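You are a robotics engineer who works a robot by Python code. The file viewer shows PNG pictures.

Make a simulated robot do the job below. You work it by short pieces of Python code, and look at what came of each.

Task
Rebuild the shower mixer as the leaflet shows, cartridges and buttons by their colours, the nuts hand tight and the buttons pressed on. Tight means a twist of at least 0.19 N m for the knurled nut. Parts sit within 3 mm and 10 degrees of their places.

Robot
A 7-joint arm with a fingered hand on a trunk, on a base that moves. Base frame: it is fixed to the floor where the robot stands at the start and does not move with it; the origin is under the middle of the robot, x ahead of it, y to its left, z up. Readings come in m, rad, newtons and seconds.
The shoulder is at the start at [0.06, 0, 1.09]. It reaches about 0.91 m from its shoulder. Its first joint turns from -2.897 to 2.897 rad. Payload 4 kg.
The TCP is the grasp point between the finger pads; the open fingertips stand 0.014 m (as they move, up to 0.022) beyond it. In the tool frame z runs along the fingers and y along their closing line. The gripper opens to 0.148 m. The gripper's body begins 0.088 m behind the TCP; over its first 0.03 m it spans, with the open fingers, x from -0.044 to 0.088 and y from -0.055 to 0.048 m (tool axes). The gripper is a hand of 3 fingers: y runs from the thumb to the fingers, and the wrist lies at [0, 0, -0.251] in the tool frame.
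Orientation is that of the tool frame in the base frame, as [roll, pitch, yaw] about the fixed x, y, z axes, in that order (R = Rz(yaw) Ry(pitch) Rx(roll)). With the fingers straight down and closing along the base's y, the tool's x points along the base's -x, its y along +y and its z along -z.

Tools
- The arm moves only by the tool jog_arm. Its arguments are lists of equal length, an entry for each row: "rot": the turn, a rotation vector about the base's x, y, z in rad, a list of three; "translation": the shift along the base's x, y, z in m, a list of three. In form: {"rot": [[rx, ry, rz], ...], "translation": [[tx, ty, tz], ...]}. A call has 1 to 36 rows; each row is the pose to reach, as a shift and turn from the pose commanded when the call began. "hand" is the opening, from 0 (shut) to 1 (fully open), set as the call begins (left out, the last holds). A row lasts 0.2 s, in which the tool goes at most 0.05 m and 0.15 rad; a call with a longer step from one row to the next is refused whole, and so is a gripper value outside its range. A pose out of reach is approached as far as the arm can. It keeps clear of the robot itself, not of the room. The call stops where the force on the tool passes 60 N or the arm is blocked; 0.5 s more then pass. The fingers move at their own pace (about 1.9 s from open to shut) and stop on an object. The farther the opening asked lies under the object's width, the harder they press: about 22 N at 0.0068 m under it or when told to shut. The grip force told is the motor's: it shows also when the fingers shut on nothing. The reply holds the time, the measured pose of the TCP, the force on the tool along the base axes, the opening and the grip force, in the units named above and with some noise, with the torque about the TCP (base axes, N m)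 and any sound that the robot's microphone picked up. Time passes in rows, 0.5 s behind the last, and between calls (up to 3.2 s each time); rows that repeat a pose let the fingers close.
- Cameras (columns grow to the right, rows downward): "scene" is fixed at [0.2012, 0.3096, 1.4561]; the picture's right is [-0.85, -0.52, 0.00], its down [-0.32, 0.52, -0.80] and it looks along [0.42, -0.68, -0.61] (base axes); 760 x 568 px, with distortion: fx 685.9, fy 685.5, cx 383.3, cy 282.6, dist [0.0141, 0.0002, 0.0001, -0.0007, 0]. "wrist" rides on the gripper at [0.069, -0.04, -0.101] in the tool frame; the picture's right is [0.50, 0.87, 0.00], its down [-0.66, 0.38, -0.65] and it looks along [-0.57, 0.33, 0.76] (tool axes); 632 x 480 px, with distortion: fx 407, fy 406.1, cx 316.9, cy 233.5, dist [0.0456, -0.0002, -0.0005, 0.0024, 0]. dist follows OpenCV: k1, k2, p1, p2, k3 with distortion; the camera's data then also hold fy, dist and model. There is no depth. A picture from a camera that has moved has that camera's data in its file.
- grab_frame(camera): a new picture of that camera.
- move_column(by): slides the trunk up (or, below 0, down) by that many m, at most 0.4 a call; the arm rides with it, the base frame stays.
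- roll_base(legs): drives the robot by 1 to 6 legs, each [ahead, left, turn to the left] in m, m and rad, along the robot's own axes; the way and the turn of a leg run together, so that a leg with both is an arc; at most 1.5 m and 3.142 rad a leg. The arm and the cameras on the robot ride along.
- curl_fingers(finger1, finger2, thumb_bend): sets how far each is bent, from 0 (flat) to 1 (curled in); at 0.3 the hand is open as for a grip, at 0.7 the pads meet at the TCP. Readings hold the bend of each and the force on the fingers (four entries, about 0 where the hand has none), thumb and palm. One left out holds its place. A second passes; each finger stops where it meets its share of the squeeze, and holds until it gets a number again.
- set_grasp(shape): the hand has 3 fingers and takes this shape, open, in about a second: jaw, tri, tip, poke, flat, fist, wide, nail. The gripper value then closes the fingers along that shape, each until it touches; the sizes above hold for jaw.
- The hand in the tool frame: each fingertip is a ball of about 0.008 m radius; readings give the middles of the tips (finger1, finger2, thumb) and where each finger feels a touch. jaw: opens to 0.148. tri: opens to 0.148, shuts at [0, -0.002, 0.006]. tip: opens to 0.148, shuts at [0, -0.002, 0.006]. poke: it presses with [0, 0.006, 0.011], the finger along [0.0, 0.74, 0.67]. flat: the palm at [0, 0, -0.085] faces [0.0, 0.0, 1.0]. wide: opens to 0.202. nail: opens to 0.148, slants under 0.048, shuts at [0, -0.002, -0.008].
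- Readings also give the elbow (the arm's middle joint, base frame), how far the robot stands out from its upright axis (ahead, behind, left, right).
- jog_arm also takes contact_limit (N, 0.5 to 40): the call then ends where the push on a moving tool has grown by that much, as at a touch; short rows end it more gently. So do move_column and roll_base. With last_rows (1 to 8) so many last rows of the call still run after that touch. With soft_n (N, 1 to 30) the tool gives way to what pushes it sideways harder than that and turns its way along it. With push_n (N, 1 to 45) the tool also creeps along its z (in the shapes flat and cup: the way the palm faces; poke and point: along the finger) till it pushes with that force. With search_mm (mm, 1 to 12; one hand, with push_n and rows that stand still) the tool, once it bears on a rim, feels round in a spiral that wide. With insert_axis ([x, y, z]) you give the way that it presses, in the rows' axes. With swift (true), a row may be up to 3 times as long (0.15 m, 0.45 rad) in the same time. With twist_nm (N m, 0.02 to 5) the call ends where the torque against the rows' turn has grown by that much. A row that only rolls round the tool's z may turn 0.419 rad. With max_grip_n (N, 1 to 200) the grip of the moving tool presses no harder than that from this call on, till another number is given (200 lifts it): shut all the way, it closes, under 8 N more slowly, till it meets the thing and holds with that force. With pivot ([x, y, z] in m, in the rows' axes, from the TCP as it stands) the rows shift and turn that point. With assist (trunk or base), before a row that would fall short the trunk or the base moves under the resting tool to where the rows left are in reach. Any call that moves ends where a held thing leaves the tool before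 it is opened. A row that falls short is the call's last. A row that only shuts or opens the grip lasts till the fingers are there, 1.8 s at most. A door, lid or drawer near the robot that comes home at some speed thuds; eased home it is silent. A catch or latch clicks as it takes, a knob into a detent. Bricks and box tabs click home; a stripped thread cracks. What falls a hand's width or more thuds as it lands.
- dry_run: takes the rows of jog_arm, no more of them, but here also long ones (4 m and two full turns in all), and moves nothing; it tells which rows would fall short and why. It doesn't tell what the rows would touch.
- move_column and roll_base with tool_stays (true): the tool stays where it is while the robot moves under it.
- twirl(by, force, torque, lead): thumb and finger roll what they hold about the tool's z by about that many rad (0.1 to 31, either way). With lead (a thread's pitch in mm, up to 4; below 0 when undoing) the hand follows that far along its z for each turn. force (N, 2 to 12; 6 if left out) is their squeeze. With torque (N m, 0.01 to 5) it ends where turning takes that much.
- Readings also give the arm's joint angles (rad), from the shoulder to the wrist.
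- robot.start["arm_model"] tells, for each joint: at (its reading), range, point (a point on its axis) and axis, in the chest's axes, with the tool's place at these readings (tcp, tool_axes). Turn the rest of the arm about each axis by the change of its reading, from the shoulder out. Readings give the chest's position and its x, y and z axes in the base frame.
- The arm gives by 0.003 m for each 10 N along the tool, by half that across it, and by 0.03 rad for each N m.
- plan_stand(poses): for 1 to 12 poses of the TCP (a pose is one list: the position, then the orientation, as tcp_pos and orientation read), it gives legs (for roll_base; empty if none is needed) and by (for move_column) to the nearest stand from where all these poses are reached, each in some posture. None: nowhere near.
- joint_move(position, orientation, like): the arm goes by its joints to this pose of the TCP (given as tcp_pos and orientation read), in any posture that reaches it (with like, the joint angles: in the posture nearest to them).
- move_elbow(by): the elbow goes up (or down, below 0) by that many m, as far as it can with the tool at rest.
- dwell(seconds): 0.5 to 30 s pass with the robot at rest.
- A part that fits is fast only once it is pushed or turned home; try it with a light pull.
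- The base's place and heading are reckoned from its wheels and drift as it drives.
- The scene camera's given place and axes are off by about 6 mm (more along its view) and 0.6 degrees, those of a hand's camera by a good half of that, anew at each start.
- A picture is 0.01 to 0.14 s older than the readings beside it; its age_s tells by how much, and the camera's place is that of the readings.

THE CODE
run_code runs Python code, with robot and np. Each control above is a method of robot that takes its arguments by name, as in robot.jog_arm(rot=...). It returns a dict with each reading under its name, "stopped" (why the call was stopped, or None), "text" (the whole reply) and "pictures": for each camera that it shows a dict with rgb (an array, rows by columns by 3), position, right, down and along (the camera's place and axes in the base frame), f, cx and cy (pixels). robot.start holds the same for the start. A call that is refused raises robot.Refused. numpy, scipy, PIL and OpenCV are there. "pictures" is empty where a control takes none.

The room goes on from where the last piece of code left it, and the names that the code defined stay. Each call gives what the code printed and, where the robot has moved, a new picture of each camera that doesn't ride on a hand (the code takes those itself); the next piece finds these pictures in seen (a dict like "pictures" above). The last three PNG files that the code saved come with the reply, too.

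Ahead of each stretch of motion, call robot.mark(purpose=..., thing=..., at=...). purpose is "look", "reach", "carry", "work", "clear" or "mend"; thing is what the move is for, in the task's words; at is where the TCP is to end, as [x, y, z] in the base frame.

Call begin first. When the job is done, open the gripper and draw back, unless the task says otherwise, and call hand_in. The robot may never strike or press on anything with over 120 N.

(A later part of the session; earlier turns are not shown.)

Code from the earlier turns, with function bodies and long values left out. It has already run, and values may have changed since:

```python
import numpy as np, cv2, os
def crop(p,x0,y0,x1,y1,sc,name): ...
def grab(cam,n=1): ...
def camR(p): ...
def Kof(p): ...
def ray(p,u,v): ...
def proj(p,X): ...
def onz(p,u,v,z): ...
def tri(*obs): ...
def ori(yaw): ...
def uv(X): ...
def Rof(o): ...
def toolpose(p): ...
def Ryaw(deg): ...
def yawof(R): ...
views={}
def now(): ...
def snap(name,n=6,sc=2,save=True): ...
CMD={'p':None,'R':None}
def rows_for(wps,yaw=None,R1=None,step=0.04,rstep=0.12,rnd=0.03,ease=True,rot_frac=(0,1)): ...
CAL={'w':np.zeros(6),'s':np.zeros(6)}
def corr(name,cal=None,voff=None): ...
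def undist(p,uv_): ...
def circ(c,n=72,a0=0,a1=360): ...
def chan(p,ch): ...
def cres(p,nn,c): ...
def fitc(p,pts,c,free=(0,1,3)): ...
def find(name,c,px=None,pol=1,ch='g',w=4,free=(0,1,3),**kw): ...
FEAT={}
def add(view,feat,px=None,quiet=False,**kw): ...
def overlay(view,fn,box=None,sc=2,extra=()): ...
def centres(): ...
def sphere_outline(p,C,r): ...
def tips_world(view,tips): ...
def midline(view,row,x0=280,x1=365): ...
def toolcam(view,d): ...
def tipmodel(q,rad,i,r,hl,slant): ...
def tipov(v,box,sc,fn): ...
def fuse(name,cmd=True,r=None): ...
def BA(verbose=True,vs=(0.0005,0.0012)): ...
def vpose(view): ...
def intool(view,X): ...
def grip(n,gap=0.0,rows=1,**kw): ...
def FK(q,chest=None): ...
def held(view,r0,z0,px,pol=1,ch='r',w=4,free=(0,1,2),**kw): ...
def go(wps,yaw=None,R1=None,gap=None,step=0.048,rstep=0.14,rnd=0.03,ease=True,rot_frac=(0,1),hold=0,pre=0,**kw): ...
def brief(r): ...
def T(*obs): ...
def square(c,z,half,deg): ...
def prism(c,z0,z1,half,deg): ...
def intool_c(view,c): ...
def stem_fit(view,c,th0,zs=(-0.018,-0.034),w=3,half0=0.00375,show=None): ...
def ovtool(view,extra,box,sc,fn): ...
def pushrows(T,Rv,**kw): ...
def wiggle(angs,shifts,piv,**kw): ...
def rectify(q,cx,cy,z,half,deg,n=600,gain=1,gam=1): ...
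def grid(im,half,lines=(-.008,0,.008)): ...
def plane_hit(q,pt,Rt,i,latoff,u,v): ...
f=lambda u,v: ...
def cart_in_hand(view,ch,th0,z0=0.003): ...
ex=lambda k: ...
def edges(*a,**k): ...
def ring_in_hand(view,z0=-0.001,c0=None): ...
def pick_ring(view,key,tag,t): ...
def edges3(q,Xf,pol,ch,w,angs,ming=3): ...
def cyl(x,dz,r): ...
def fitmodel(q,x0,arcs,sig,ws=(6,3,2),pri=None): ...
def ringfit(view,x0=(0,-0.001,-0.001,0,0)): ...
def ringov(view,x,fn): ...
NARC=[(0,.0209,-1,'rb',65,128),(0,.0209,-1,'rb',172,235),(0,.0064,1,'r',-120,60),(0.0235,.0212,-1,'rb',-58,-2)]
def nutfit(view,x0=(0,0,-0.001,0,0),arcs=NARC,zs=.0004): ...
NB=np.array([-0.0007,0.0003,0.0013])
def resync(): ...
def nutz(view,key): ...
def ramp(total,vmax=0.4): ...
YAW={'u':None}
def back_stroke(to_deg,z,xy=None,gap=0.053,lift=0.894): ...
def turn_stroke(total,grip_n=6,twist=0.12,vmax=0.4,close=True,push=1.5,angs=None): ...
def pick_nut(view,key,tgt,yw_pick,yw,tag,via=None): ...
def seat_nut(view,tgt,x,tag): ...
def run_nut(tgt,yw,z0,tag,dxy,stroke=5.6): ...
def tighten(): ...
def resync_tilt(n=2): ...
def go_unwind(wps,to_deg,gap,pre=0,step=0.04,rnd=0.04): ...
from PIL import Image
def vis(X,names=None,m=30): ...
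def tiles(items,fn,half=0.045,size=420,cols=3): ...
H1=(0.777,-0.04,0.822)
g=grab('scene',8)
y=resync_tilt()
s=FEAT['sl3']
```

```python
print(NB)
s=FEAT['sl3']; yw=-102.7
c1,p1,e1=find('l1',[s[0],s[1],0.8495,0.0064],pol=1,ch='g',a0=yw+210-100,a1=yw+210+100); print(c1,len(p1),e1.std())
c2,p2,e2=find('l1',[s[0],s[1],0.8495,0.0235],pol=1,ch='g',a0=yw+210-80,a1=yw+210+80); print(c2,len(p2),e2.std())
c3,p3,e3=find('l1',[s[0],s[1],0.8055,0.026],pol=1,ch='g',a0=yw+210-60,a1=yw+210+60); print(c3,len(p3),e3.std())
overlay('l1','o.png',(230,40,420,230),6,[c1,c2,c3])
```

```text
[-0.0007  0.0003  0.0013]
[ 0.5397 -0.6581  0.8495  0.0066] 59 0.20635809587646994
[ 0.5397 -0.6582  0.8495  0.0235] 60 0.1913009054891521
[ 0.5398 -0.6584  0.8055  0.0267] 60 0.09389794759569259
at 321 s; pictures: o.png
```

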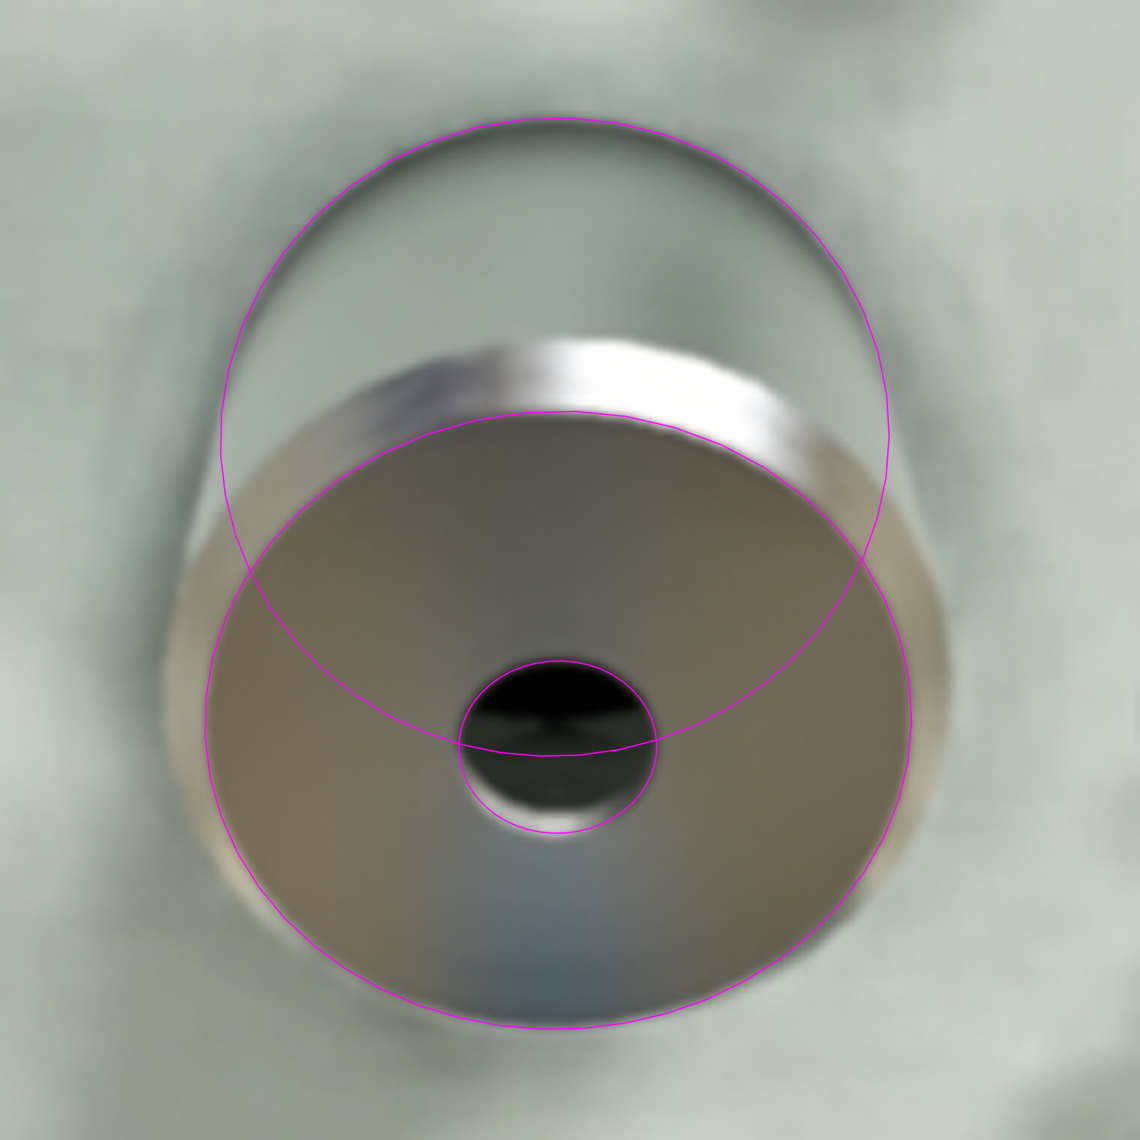

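```python
SARC=[(0,0.0235,1,'g',-30-80,-30+80),(0,0.0066,1,'g',-30-100,-30+100),(0.044,0.0267,1,'g',-30-40,-30+40)]
def slfit(view,x0=(0,0,-0.007,0,0),arcs=SARC[:2],zs=.002):
    return fitmodel(toolcam(view,CAL['w']),x0,arcs,np.array([.005,.005,zs,.01,.01]),pri=(0,0,x0[2],0,0),ws=(8,4,2))
def pick_sleeve(view,key,tgt,yw_pick,yw,tag,via):
    s=FEAT[key]
    c,_,e=find(view,[s[0],s[1],0.8495,0.0235],pol=1,ch='g',a0=yw_pick+210-80,a1=yw_pick+210+80); print(c,e.std())
    e=c[:3]-vpose(view)[0]; p=CMD['p']+[e[0],e[1],0]-CMD['R']@np.array([0.0003,-0.0002,0])
    r=go([[p[0],p[1],0.8425]],step=0.016,yaw=yw_pick)
    r=grip(12); assert 0.046<r['finger_gap']<0.058
    snap(tag+'a',save=False); fuse(tag+'a'); x=slfit(tag+'a'); print(x); hx=x[0][:3]
    t=FEAT[tgt]; off=Ryaw(yw)@np.array([hx[0],hx[1],0])
    robot.mark(purpose='carry',thing='chrome sleeve',at=[float(t[0]),float(t[1]),0.888])
    r=go([[p[0],p[1],0.91],via,[t[0]-off[0],t[1]-off[1],0.982]],yaw=yw,rnd=0.05,step=0.042)
    snap(tag+'b'); fuse(tag+'b'); xb=slfit(tag+'b',x[0]); print(xb); return xb,x
x,x0=pick_sleeve('l1','sl3','cold',-102.7,-102.7,'l2',[0.495,-0.505,0.984])
```

```text
[ 0.5397 -0.6582  0.8495  0.0235] 0.1913009054891521
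t 321.8 tcp [ 0.5393 -0.6589  0.843 ] cmd [ 0.54   -0.6585  0.8425] yaw -103.4 tilt [0.0016 0.0013] F [0.7, 0.4, -0.2] T [0.0, 0.0, 0.01] gap 0.071 grip 0.0 [0.0, 0.0, 0.1, 0.0, 0.0, 0.0]
   | joints allow a turn about the tool's z of: [4.189, -2.967]
t 323.3 tcp [ 0.5393 -0.6589  0.8431] cmd [ 0.54   -0.6585  0.8425] yaw -103.4 tilt [0.0012 0.0014] F [0.6, -0.7, 0.4] T [0.01, 0.01, -0.01] gap 0.0459 grip 11.9 [10.9, 10.8, 0.0, 0.0, 11.0, 0.0]
   | mean force: [-0.08, 0.09, 0.17]
   | touch: [[0.0244, 0.0144, 0.0063], [-0.0219, 0.0147, 0.0057], [0.0015, -0.023, 0.006]]
   | joints allow a turn about the tool's z of: [4.189, -2.967]
[[0.0285, 0.0166, 0.0063], [-0.0268, 0.0169, 0.0063], [0.0003, -0.0277, 0.0061]]
Traceback (most recent call last):
  File "code89", line 15, in <module>
    x,x0=pick_sleeve('l1','sl3','cold',-102.7,-102.7,'l2',[0.495,-0.505,0.984])
         ~~~~~~~~~~~^^^^^^^^^^^^^^^^^^^^^^^^^^^^^^^^^^^^^^^^^^^^^^^^^^^^^^^^^^^
  File "code89", line 9, in pick_sleeve
    r=grip(12); assert 0.046<r['finger_gap']<0.058
                       ^^^^^^^^^^^^^^^^^^^^^^^^^^^
AssertionError
at 323 s; pictures: scene
```

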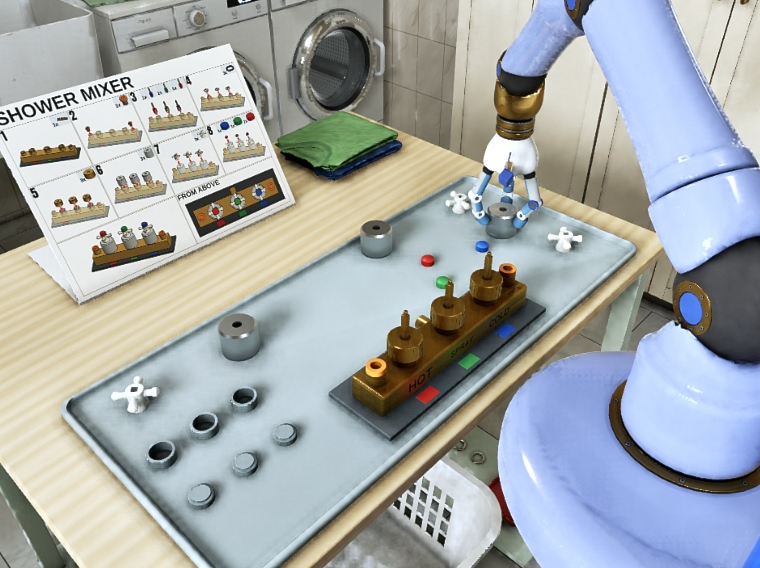

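```python
def carry_sleeve(tgt,yw,tag,via):
    p=CMD['p'].copy()
    snap(tag+'a',save=False); fuse(tag+'a'); x=slfit(tag+'a'); print(x); hx=x[0][:3]
    assert np.abs(hx[:2]).max()<0.005
    t=FEAT[tgt]; off=Ryaw(yw)@np.array([hx[0],hx[1],0])
    robot.mark(purpose='carry',thing='chrome sleeve',at=[float(t[0]),float(t[1]),0.888])
    r=go([[p[0],p[1],0.91],via,[t[0]-off[0],t[1]-off[1],0.982]],yaw=yw,rnd=0.05,step=0.042)
    snap(tag+'b'); fuse(tag+'b'); xb=slfit(tag+'b',x[0]); print(xb); return xb,x
def pick_sleeve(view,key,tgt,yw_pick,yw,tag,via):
    s=FEAT[key]
    c,_,e=find(view,[s[0],s[1],0.8495,0.0235],pol=1,ch='g',a0=yw_pick+210-80,a1=yw_pick+210+80); print(c,e.std())
    assert abs(c[3]-0.0235)<0.0012 and np.linalg.norm(c[:2]-s[:2])<0.004
    e=c[:3]-vpose(view)[0]; p=CMD['p']+[e[0],e[1],0]-CMD['R']@np.array([0.0003,-0.0002,0])
    r=go([[p[0],p[1],0.8425]],step=0.016,yaw=yw_pick)
    r=grip(12); assert 0.042<r['finger_gap']<0.058
    return carry_sleeve(tgt,yw,tag,via)
x,x0=carry_sleeve('cold',-102.7,'l2',[0.495,-0.505,0.984])
ovtool('l2b',[cyl(x[0],dz,r_)(np.arange(0,360,6.)) for dz,r_ in [(0,.0235),(0,.0066),(0.044,.0267)]],(200,60,440,330),4,'o.png')
```

```text
(array([ 0.001 ,  0.0029, -0.0058,  0.0006,  0.001 ]), [28, 50], 0.3)
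t 325.8 tcp [ 0.4646 -0.4165  0.9822] cmd [ 0.4658 -0.4151  0.982 ] yaw -103.4 tilt [-0.0007  0.0016] F [0.1, -0.2, -0.7] T [0.0, -0.02, -0.01] gap 0.0462 grip 11.7 [11.1, 10.7, 0.1, 0.0, 10.9, 0.1]
   | touch: [[0.025, 0.0143, 0.0059], [-0.0227, 0.0141, 0.006], [0.0005, -0.0228, 0.0061]]
   | joints allow a turn about the tool's z of: [3.316, -2.618]
(array([ 0.0011,  0.0031, -0.006 ,  0.001 ,  0.0016]), [26, 50], 0.21)
at 326 s; pictures: scene, w_l2b.png, o.png
```

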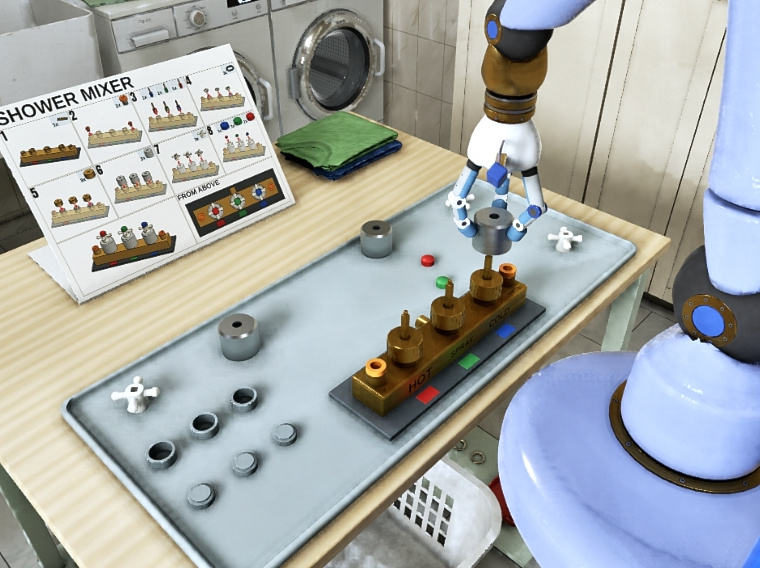

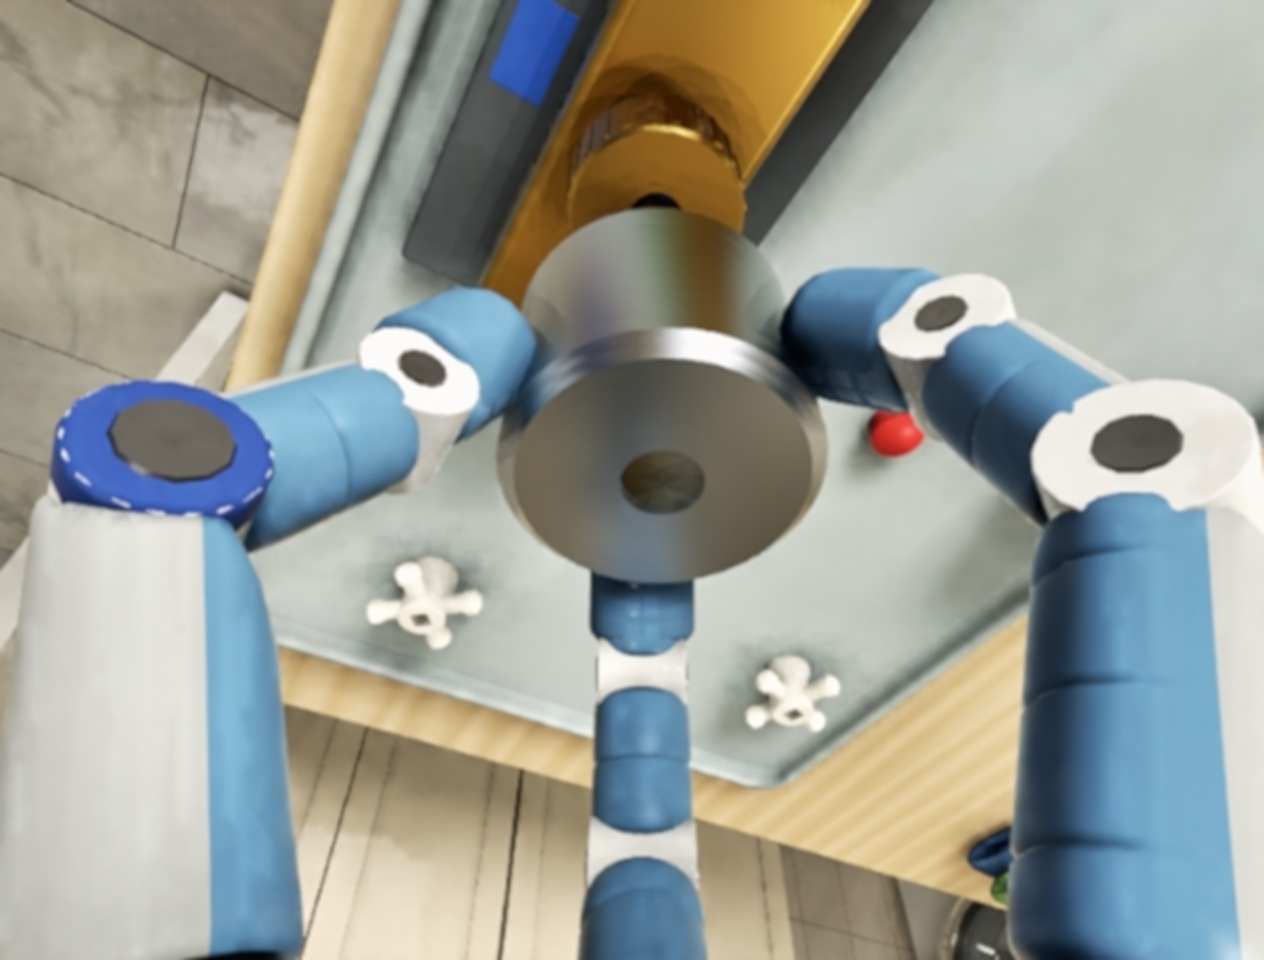

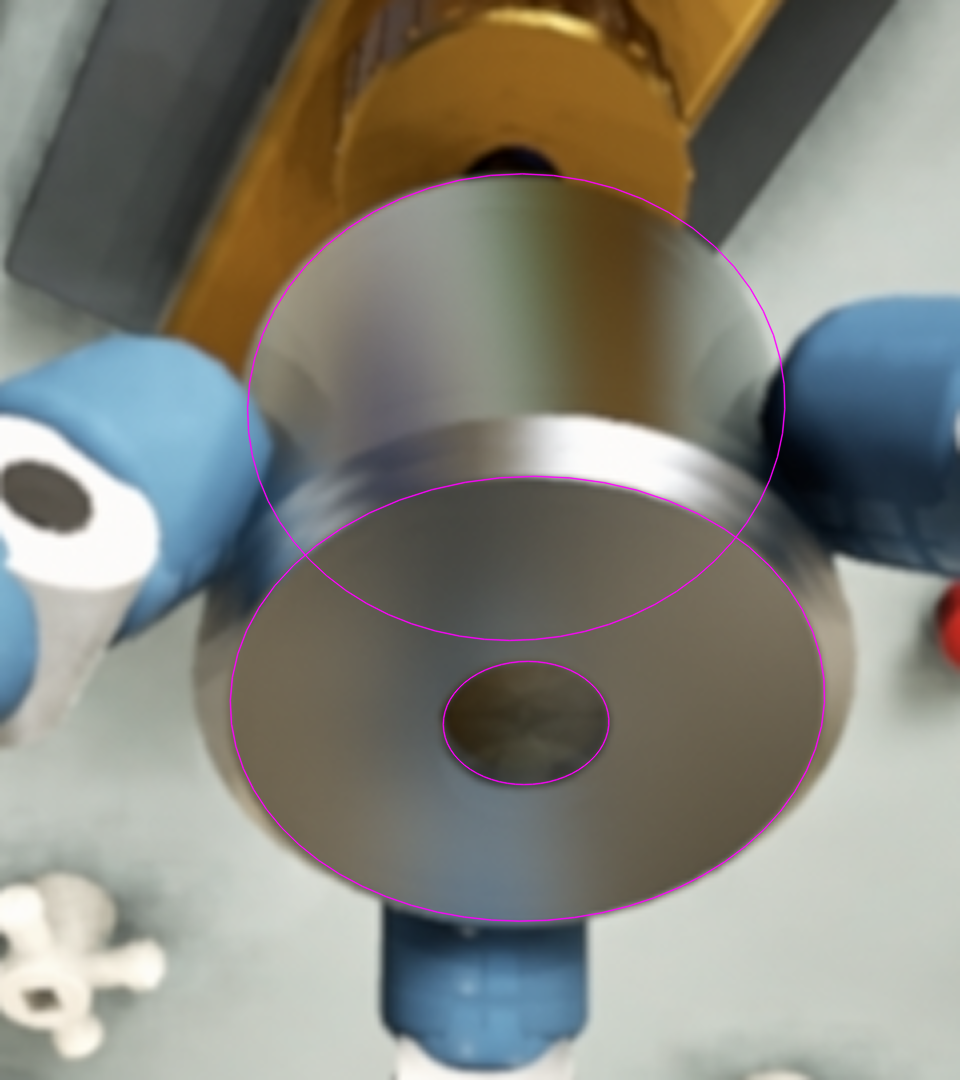

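```python
print(NARC)
t=FEAT['cold']
print('by pose',intool('l2b',np.r_[t[:2],0.889])-x[0][:3])
c,pts,e=find('l2b',[t[0],t[1],0.889,0.0064],pol=1,ch='r',a0=-102.7+210-50,a1=-102.7+210+50,free=(0,1)); print(c,len(pts),e.std(),intool('l2b',c)-x[0][:3])
overlay('l2b','o.png',(260,20,400,140),8,[np.r_[t[:2],0.889,0.0064],np.r_[t[:2],0.889,0.0208],np.r_[t[:2],0.888,0.0218]])
```

```text
[(0, 0.0209, -1, 'rb', 65, 128), (0, 0.0209, -1, 'rb', 172, 235), (0, 0.0064, 1, 'r', -120, 60), (0.0235, 0.0212, -1, 'rb', -58, -2)]
by pose [0.001  0.0003 0.0991]
[ 0.4686 -0.415   0.889   0.0064] 60 0.06416317955160993 [0.0008 0.0003 0.0991]
at 326 s; pictures: o.png
```

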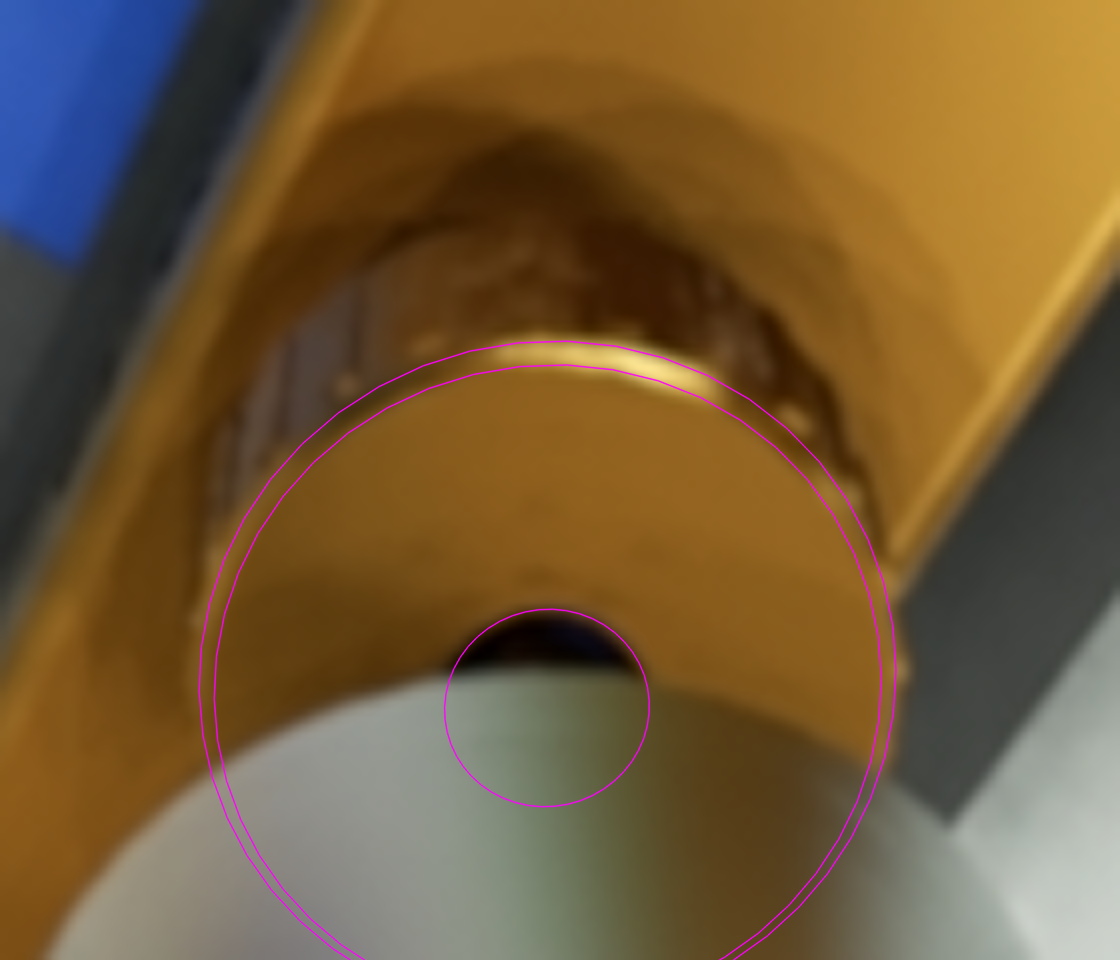

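```python
def seat_sleeve(view,tgt,x,tag,yw):
    t=FEAT[tgt]; hx=x[0][:3]
    e1=intool(view,np.r_[t[:2],0.889])-hx
    try:
        c,pts,e=find(view,[t[0],t[1],0.889,0.0064],pol=1,ch='r',a0=yw+210-50,a1=yw+210+50,free=(0,1)); e2=intool(view,c)-hx
        if len(pts)<30 or np.abs(e2-e1).max()>0.0015: e2=e1
    except Exception: e2=e1
    e=(e1+e2)/2; print('corr',e1,e2); assert np.abs(e[:2]).max()<0.003
    p=CMD['p']+CMD['R']@np.array([e[0],e[1],0])
    r=go([[p[0],p[1],0.934]],step=0.024)
    r=go([[p[0],p[1],0.883]],step=0.005,ease=False,contact_limit=4)
    snap(tag); fuse(tag,False); z=slfit(tag,x[0]); pt,Rt=vpose(tag); print(z,'top',pt+Rt@z[0][:3]); return z
z=seat_sleeve('l2b','cold',x,'l3',-102.7)
```

```text
corr [0.001  0.0003 0.0991] [0.0008 0.0003 0.0991]
t 326.8 tcp [ 0.4654 -0.4157  0.9351] cmd [ 0.4663 -0.4143  0.934 ] yaw -103.4 tilt [0.0024 0.0039] F [0.9, 0.1, 0.1] T [0.0, 0.0, 0.0] gap 0.046 grip 12.2 [11.4, 11.0, 0.0, 0.1, 10.3, 0.0]
   | touch: [[0.0257, 0.0149, 0.0066], [-0.0217, 0.0135, 0.0058], [0.0002, -0.0238, 0.0064]]
   | joints allow a turn about the tool's z of: [4.363, -2.793]
t 329.7 tcp [ 0.4657 -0.4144  0.8879] cmd [ 0.4663 -0.4143  0.8879] yaw -103.4 tilt [0.0006 0.0016] F [-0.3, 0.4, 0.4] T [-0.05, -0.01, -0.02] gap 0.0447 grip 11.7 [11.8, 10.2, 0.1, 0.1, 9.6, 0.0]
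   | touch: [[0.0251, 0.0141, 0.0054], [-0.0227, 0.0145, 0.0044], [0.0006, -0.0236, 0.0058]]
   | joints allow a turn about the tool's z of: [4.363, -3.665]
   | stopped in row 11: the force on the tool changed by as much as was asked; the commanded pose now lies on the row's line, as far along as the tool got
(array([ 0.0009,  0.0025, -0.0067, -0.0004,  0.0017]), [28, 50], 0.25) top [ 0.4684 -0.4141  0.8946]
at 330 s; pictures: scene, w_l3.png
```

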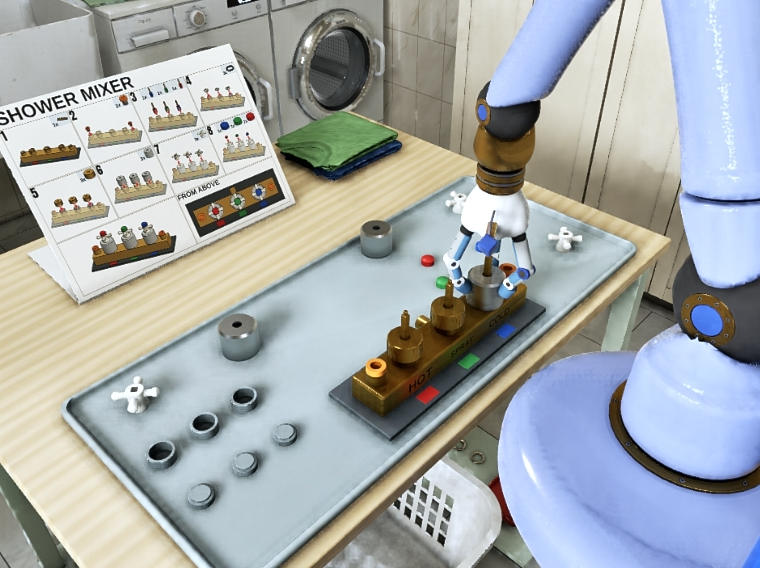

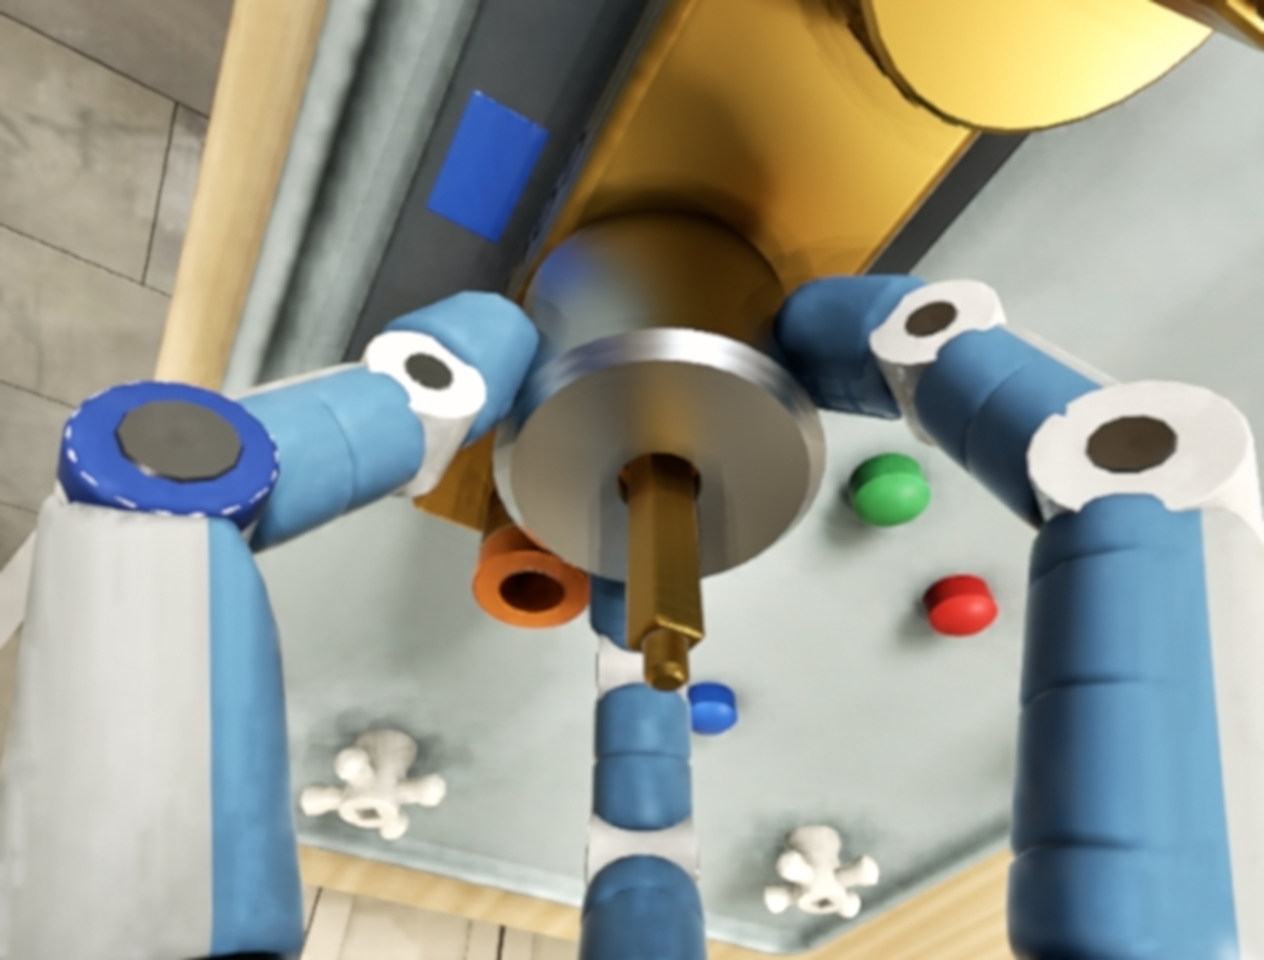

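```python
def leave_to(thing,thing2,tgt,wps,yaw,gap,at,pre=2,top=0.952,step=0.042):
    t=FEAT[tgt]; p=CMD['p'].copy()
    robot.mark(purpose='clear',thing=thing,at=[float(p[0]),float(p[1]),top])
    r=go([[p[0],p[1],top]],gap=gap,pre=pre,step=0.03)
    robot.mark(purpose='reach',thing=thing2,at=[float(a) for a in at])
    return go(wps,yaw=yaw,gap=gap,step=step,rnd=0.05)
s=FEAT['sl2']
r=leave_to('chrome sleeve','chrome sleeve','cold',[[0.52,-0.434,0.962],[s[0]-0.03,s[1]+0.01,0.94],[s[0],s[1],0.888]],-102.7,0.07,[s[0],s[1],0.8425])
snap('m1'); fuse('m1')
```

```text
t 332.1 tcp [ 0.4664 -0.4139  0.9525] cmd [ 0.4663 -0.4143  0.952 ] yaw -103.4 tilt [-0.0014  0.0007] F [0.8, -1.2, 0.5] T [0.01, -0.03, -0.01] gap 0.0705 grip 0.1 [0.1, 0.0, 0.0, 0.1, 0.0, 0.1]
   | joints allow a turn about the tool's z of: [3.491, -2.793]
t 334.4 tcp [ 0.6985 -0.499   0.8873] cmd [ 0.6996 -0.4986  0.888 ] yaw -103.4 tilt [0.0014 0.0062] F [-0.3, 0.2, 0.5] T [0.02, -0.02, 0.03] gap 0.0705 grip 0.1 [0.0, 0.1, 0.1, 0.0, 0.1, 0.1]
   | joints allow a turn about the tool's z of: [3.665, -3.142]
at 334 s; pictures: scene, w_m1.png
```

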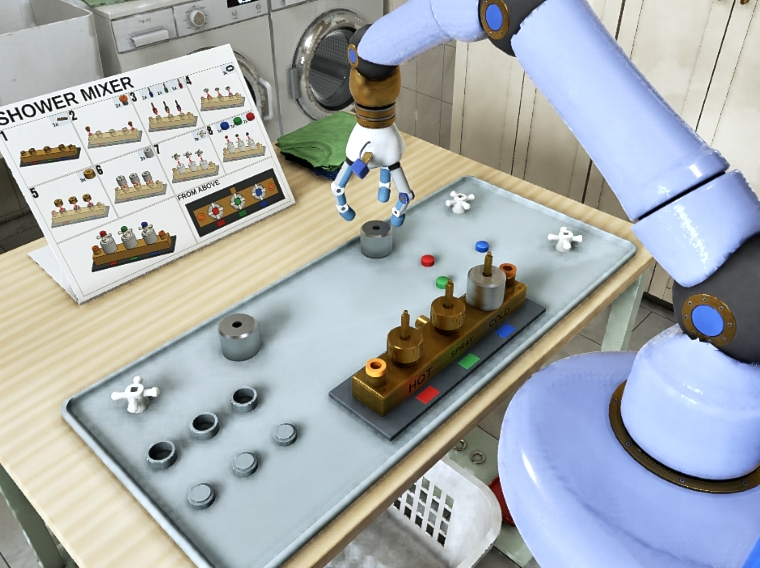

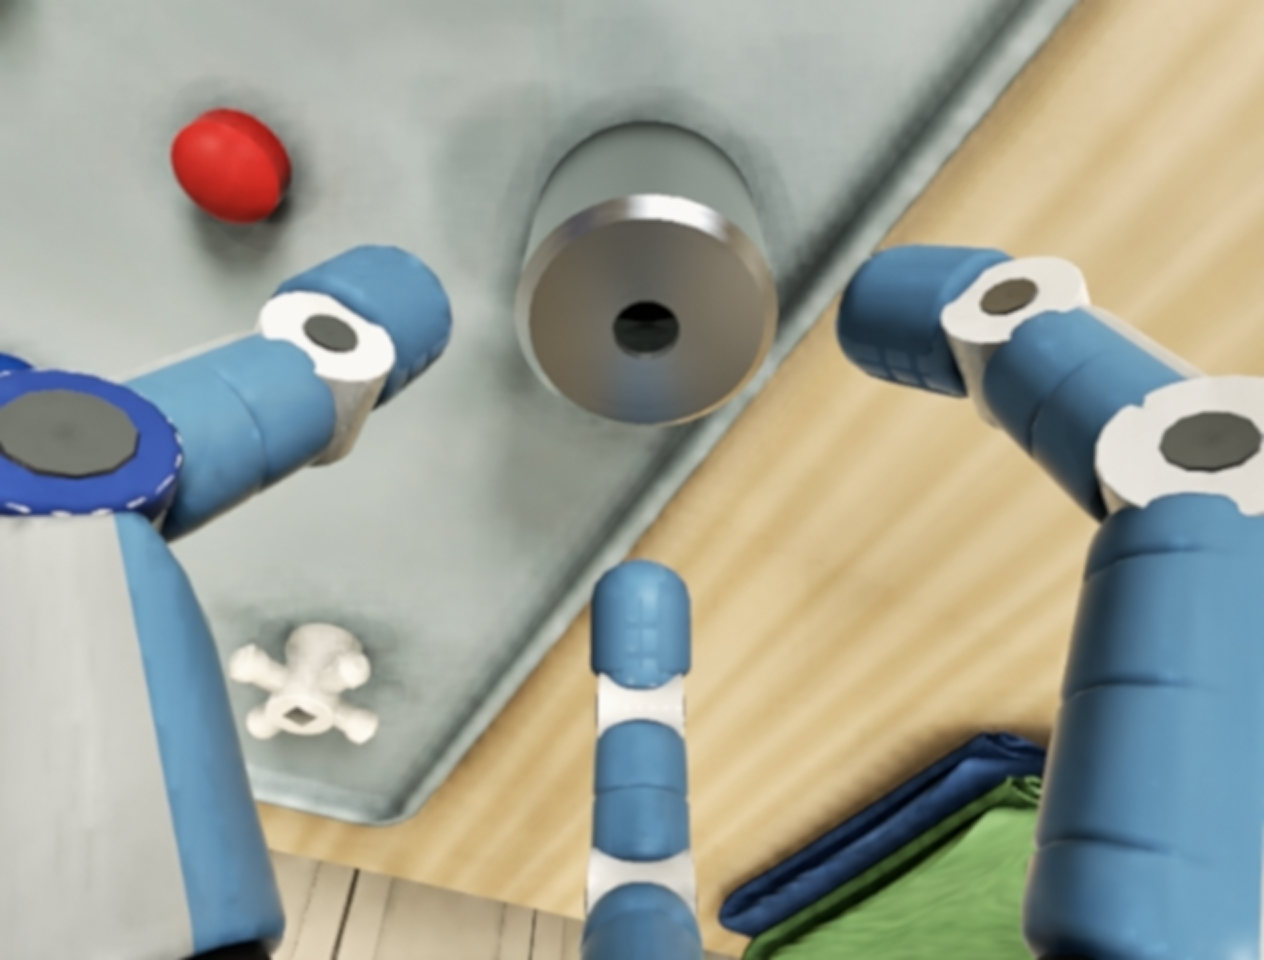

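```python
x,x0=pick_sleeve('m1','sl2','spray',-102.7,-102.7,'m2',[0.56,-0.385,0.984])
ovtool('m2b',[cyl(x[0],dz,r_)(np.arange(0,360,6.)) for dz,r_ in [(0,.0235),(0,.0066),(0.044,.0267)]],(200,40,440,330),4,'o.png')
```

```text
[ 0.6994 -0.4979  0.8495  0.0234] 0.15448035897668208
t 335.5 tcp [ 0.6998 -0.4987  0.8415] cmd [ 0.7002 -0.498   0.8425] yaw -103.3 tilt [0.0031 0.0037] F [-0.9, -0.8, -0.3] T [-0.03, 0.01, 0.02] gap 0.0705 grip 0.1 [0.0, 0.1, 0.0, 0.1, 0.0, 0.0]
   | joints allow a turn about the tool's z of: [3.665, -3.142]
t 337.4 tcp [ 0.6998 -0.4986  0.8419] cmd [ 0.7002 -0.498   0.8425] yaw -103.3 tilt [0.0027 0.0029] F [0.3, 0.9, 0.2] T [0.02, -0.02, -0.03] gap 0.0498 grip 12.1 [9.9, 9.9, 0.0, 0.0, 9.7, 0.0]
   | mean force: [-0.15, -0.21, 0.22]
   | touch: [[0.0218, 0.0131, 0.0058], [-0.0216, 0.0131, 0.0059], [0.0012, -0.0256, 0.0051]]
   | joints allow a turn about the tool's z of: [3.665, -3.142]
[[0.0268, 0.0166, 0.0047], [-0.0268, 0.0157, 0.0045], [0.0003, -0.0319, 0.0046]]
(array([ 0.0001, -0.0001, -0.0069,  0.0001,  0.0009]), [30, 49], 0.35)
t 340.0 tcp [ 0.4873 -0.3329  0.982 ] cmd [ 0.4876 -0.332   0.982 ] yaw -103.3 tilt [-0.0023 -0.0017] F [0.4, 0.4, -0.2] T [-0.03, -0.03, -0.03] gap 0.0498 grip 12.0 [10.7, 9.7, 0.1, 0.0, 9.2, 0.0]
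   | touch: [[0.0232, 0.0129, 0.0052], [-0.0224, 0.0141, 0.0054], [0.0011, -0.0257, 0.0045]]
   | joints allow a turn about the tool's z of: [2.967, -2.967]
(array([ 0.0005,  0.0003, -0.0069,  0.0006,  0.0024]), [29, 50], 0.23)
at 340 s; pictures: scene, w_m2b.png, o.png
```

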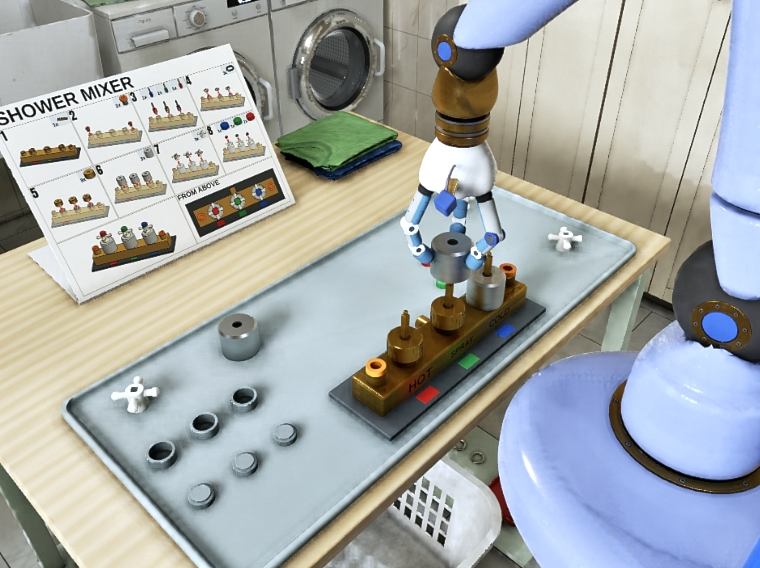

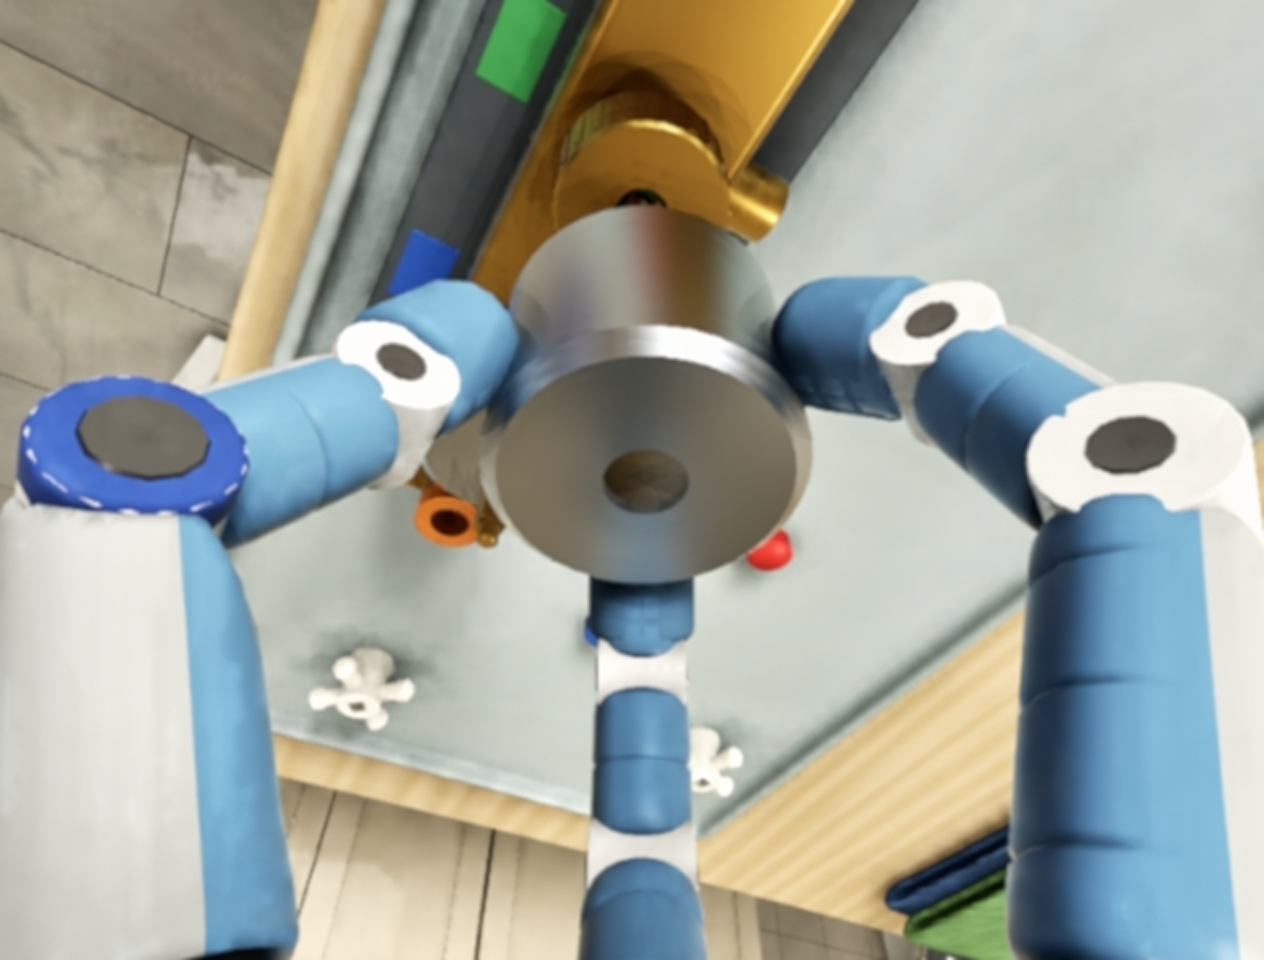

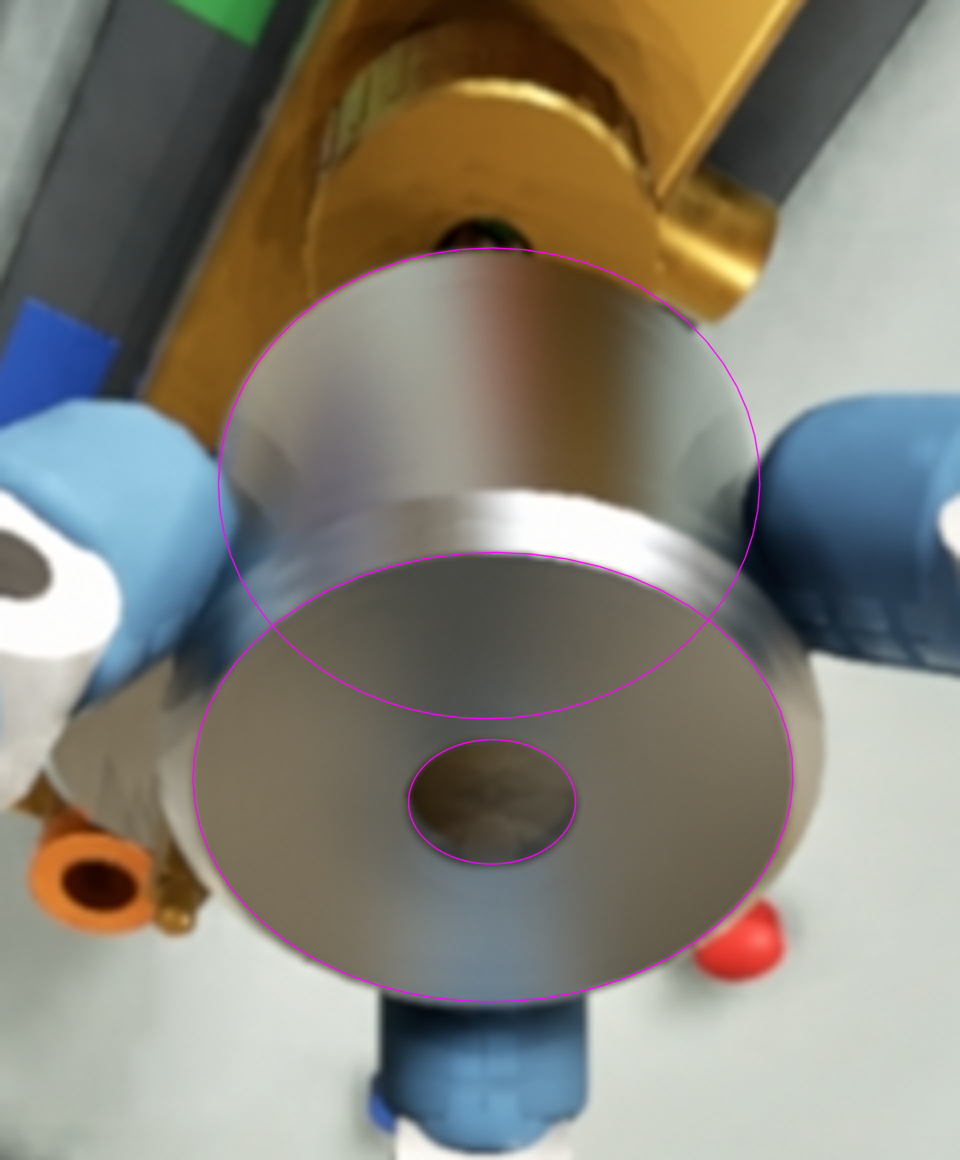

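```python
z=seat_sleeve('m2b','spray',x,'m3',-102.7)
```

```text
corr [ 0.0004 -0.0005  0.0999] [ 0.0005 -0.0006  0.0999]
t 341.0 tcp [ 0.4862 -0.333   0.9339] cmd [ 0.4872 -0.3315  0.934 ] yaw -103.3 tilt [0.0019 0.0022] F [0.5, -0.1, -1.2] T [-0.01, 0.0, -0.02] gap 0.0498 grip 12.2 [10.8, 9.6, 0.1, 0.0, 9.1, 0.0]
   | touch: [[0.0233, 0.013, 0.0055], [-0.0222, 0.0141, 0.0051], [0.0009, -0.0262, 0.005]]
   | joints allow a turn about the tool's z of: [4.189, -3.142]
t 343.9 tcp [ 0.4864 -0.3315  0.8879] cmd [ 0.4872 -0.3315  0.8879] yaw -103.3 tilt [0.0005 0.0014] F [0.0, 0.0, 0.3] T [0.04, -0.05, -0.02] gap 0.0505 grip 11.8 [11.2, 10.4, 0.0, 0.0, 9.7, 0.1]
   | touch: [[0.0232, 0.0131, 0.0051], [-0.0217, 0.0138, 0.0049], [0.0013, -0.0248, 0.0047]]
   | joints allow a turn about the tool's z of: [4.014, -4.014]
   | stopped in row 11: the force on the tool changed by as much as was asked; the commanded pose now lies on the row's line, as far along as the tool got
(array([ 0.0007,  0.0002, -0.0072,  0.0004,  0.0011]), [29, 50], 0.19) top [ 0.4868 -0.3309  0.8951]
at 344 s; pictures: scene, w_m3.png
```

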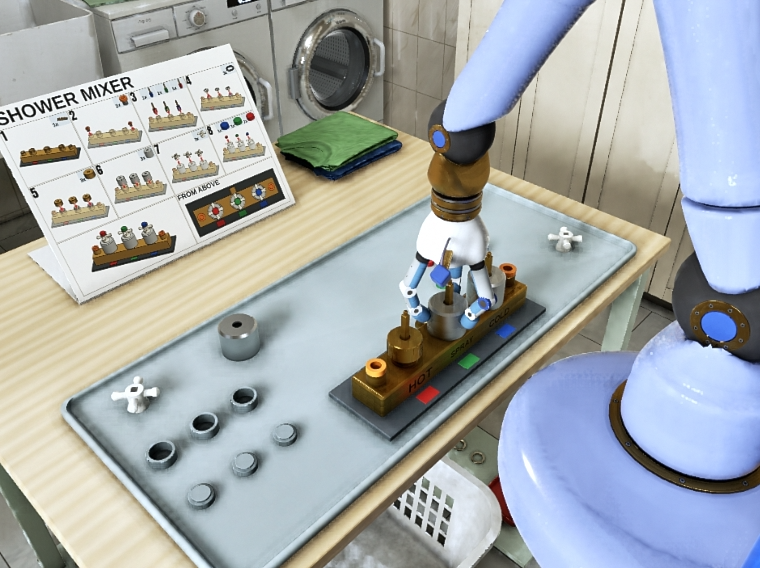

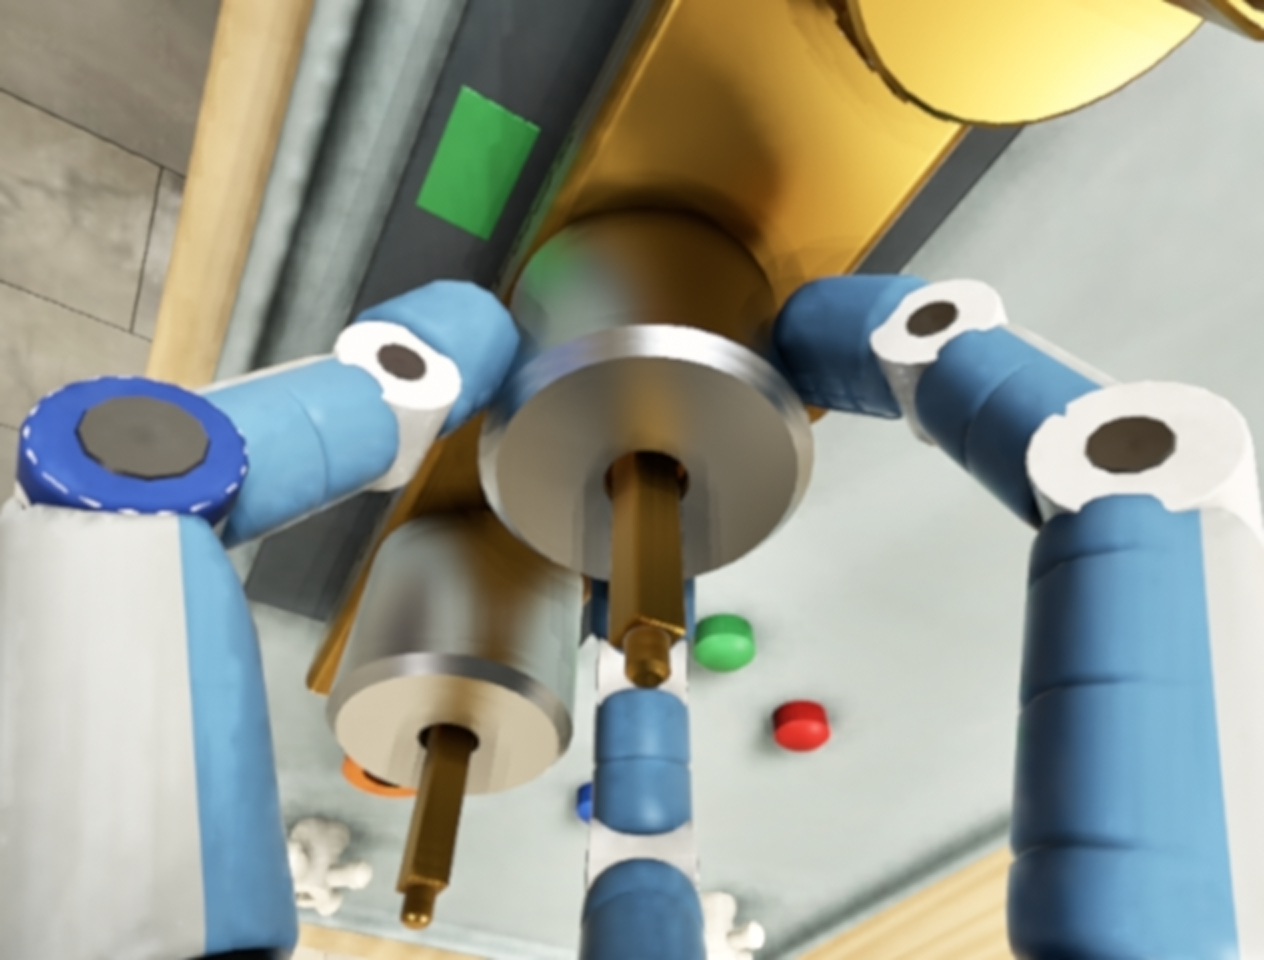

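```python
s=FEAT['sl1']
r=leave_to('chrome sleeve','chrome sleeve','spray',[[0.54,-0.305,0.962],[s[0]-0.03,s[1]-0.015,0.94],[s[0],s[1],0.888]],-102.7,0.07,[s[0],s[1],0.8425])
snap('n1'); fuse('n1')
```

```text
t 346.4 tcp [ 0.4862 -0.3318  0.9518] cmd [ 0.4872 -0.3315  0.952 ] yaw -103.5 tilt [0.0017 0.0006] F [0.5, 0.2, 0.4] T [0.01, 0.0, 0.01] gap 0.0701 grip 0.0 [0.0, 0.1, 0.0, 0.1, 0.1, 0.1]
   | joints allow a turn about the tool's z of: [3.142, -2.967]
t 348.9 tcp [ 0.7355 -0.1932  0.8862] cmd [ 0.7362 -0.1935  0.888 ] yaw -103.4 tilt [0.0019 0.0038] F [-0.1, 0.7, -0.5] T [-0.01, 0.03, -0.01] gap 0.0701 grip 0.0 [0.0, 0.0, 0.1, 0.0, 0.1, 0.0]
   | joints allow a turn about the tool's z of: [3.142, -3.84]
at 349 s; pictures: scene, w_n1.png
```

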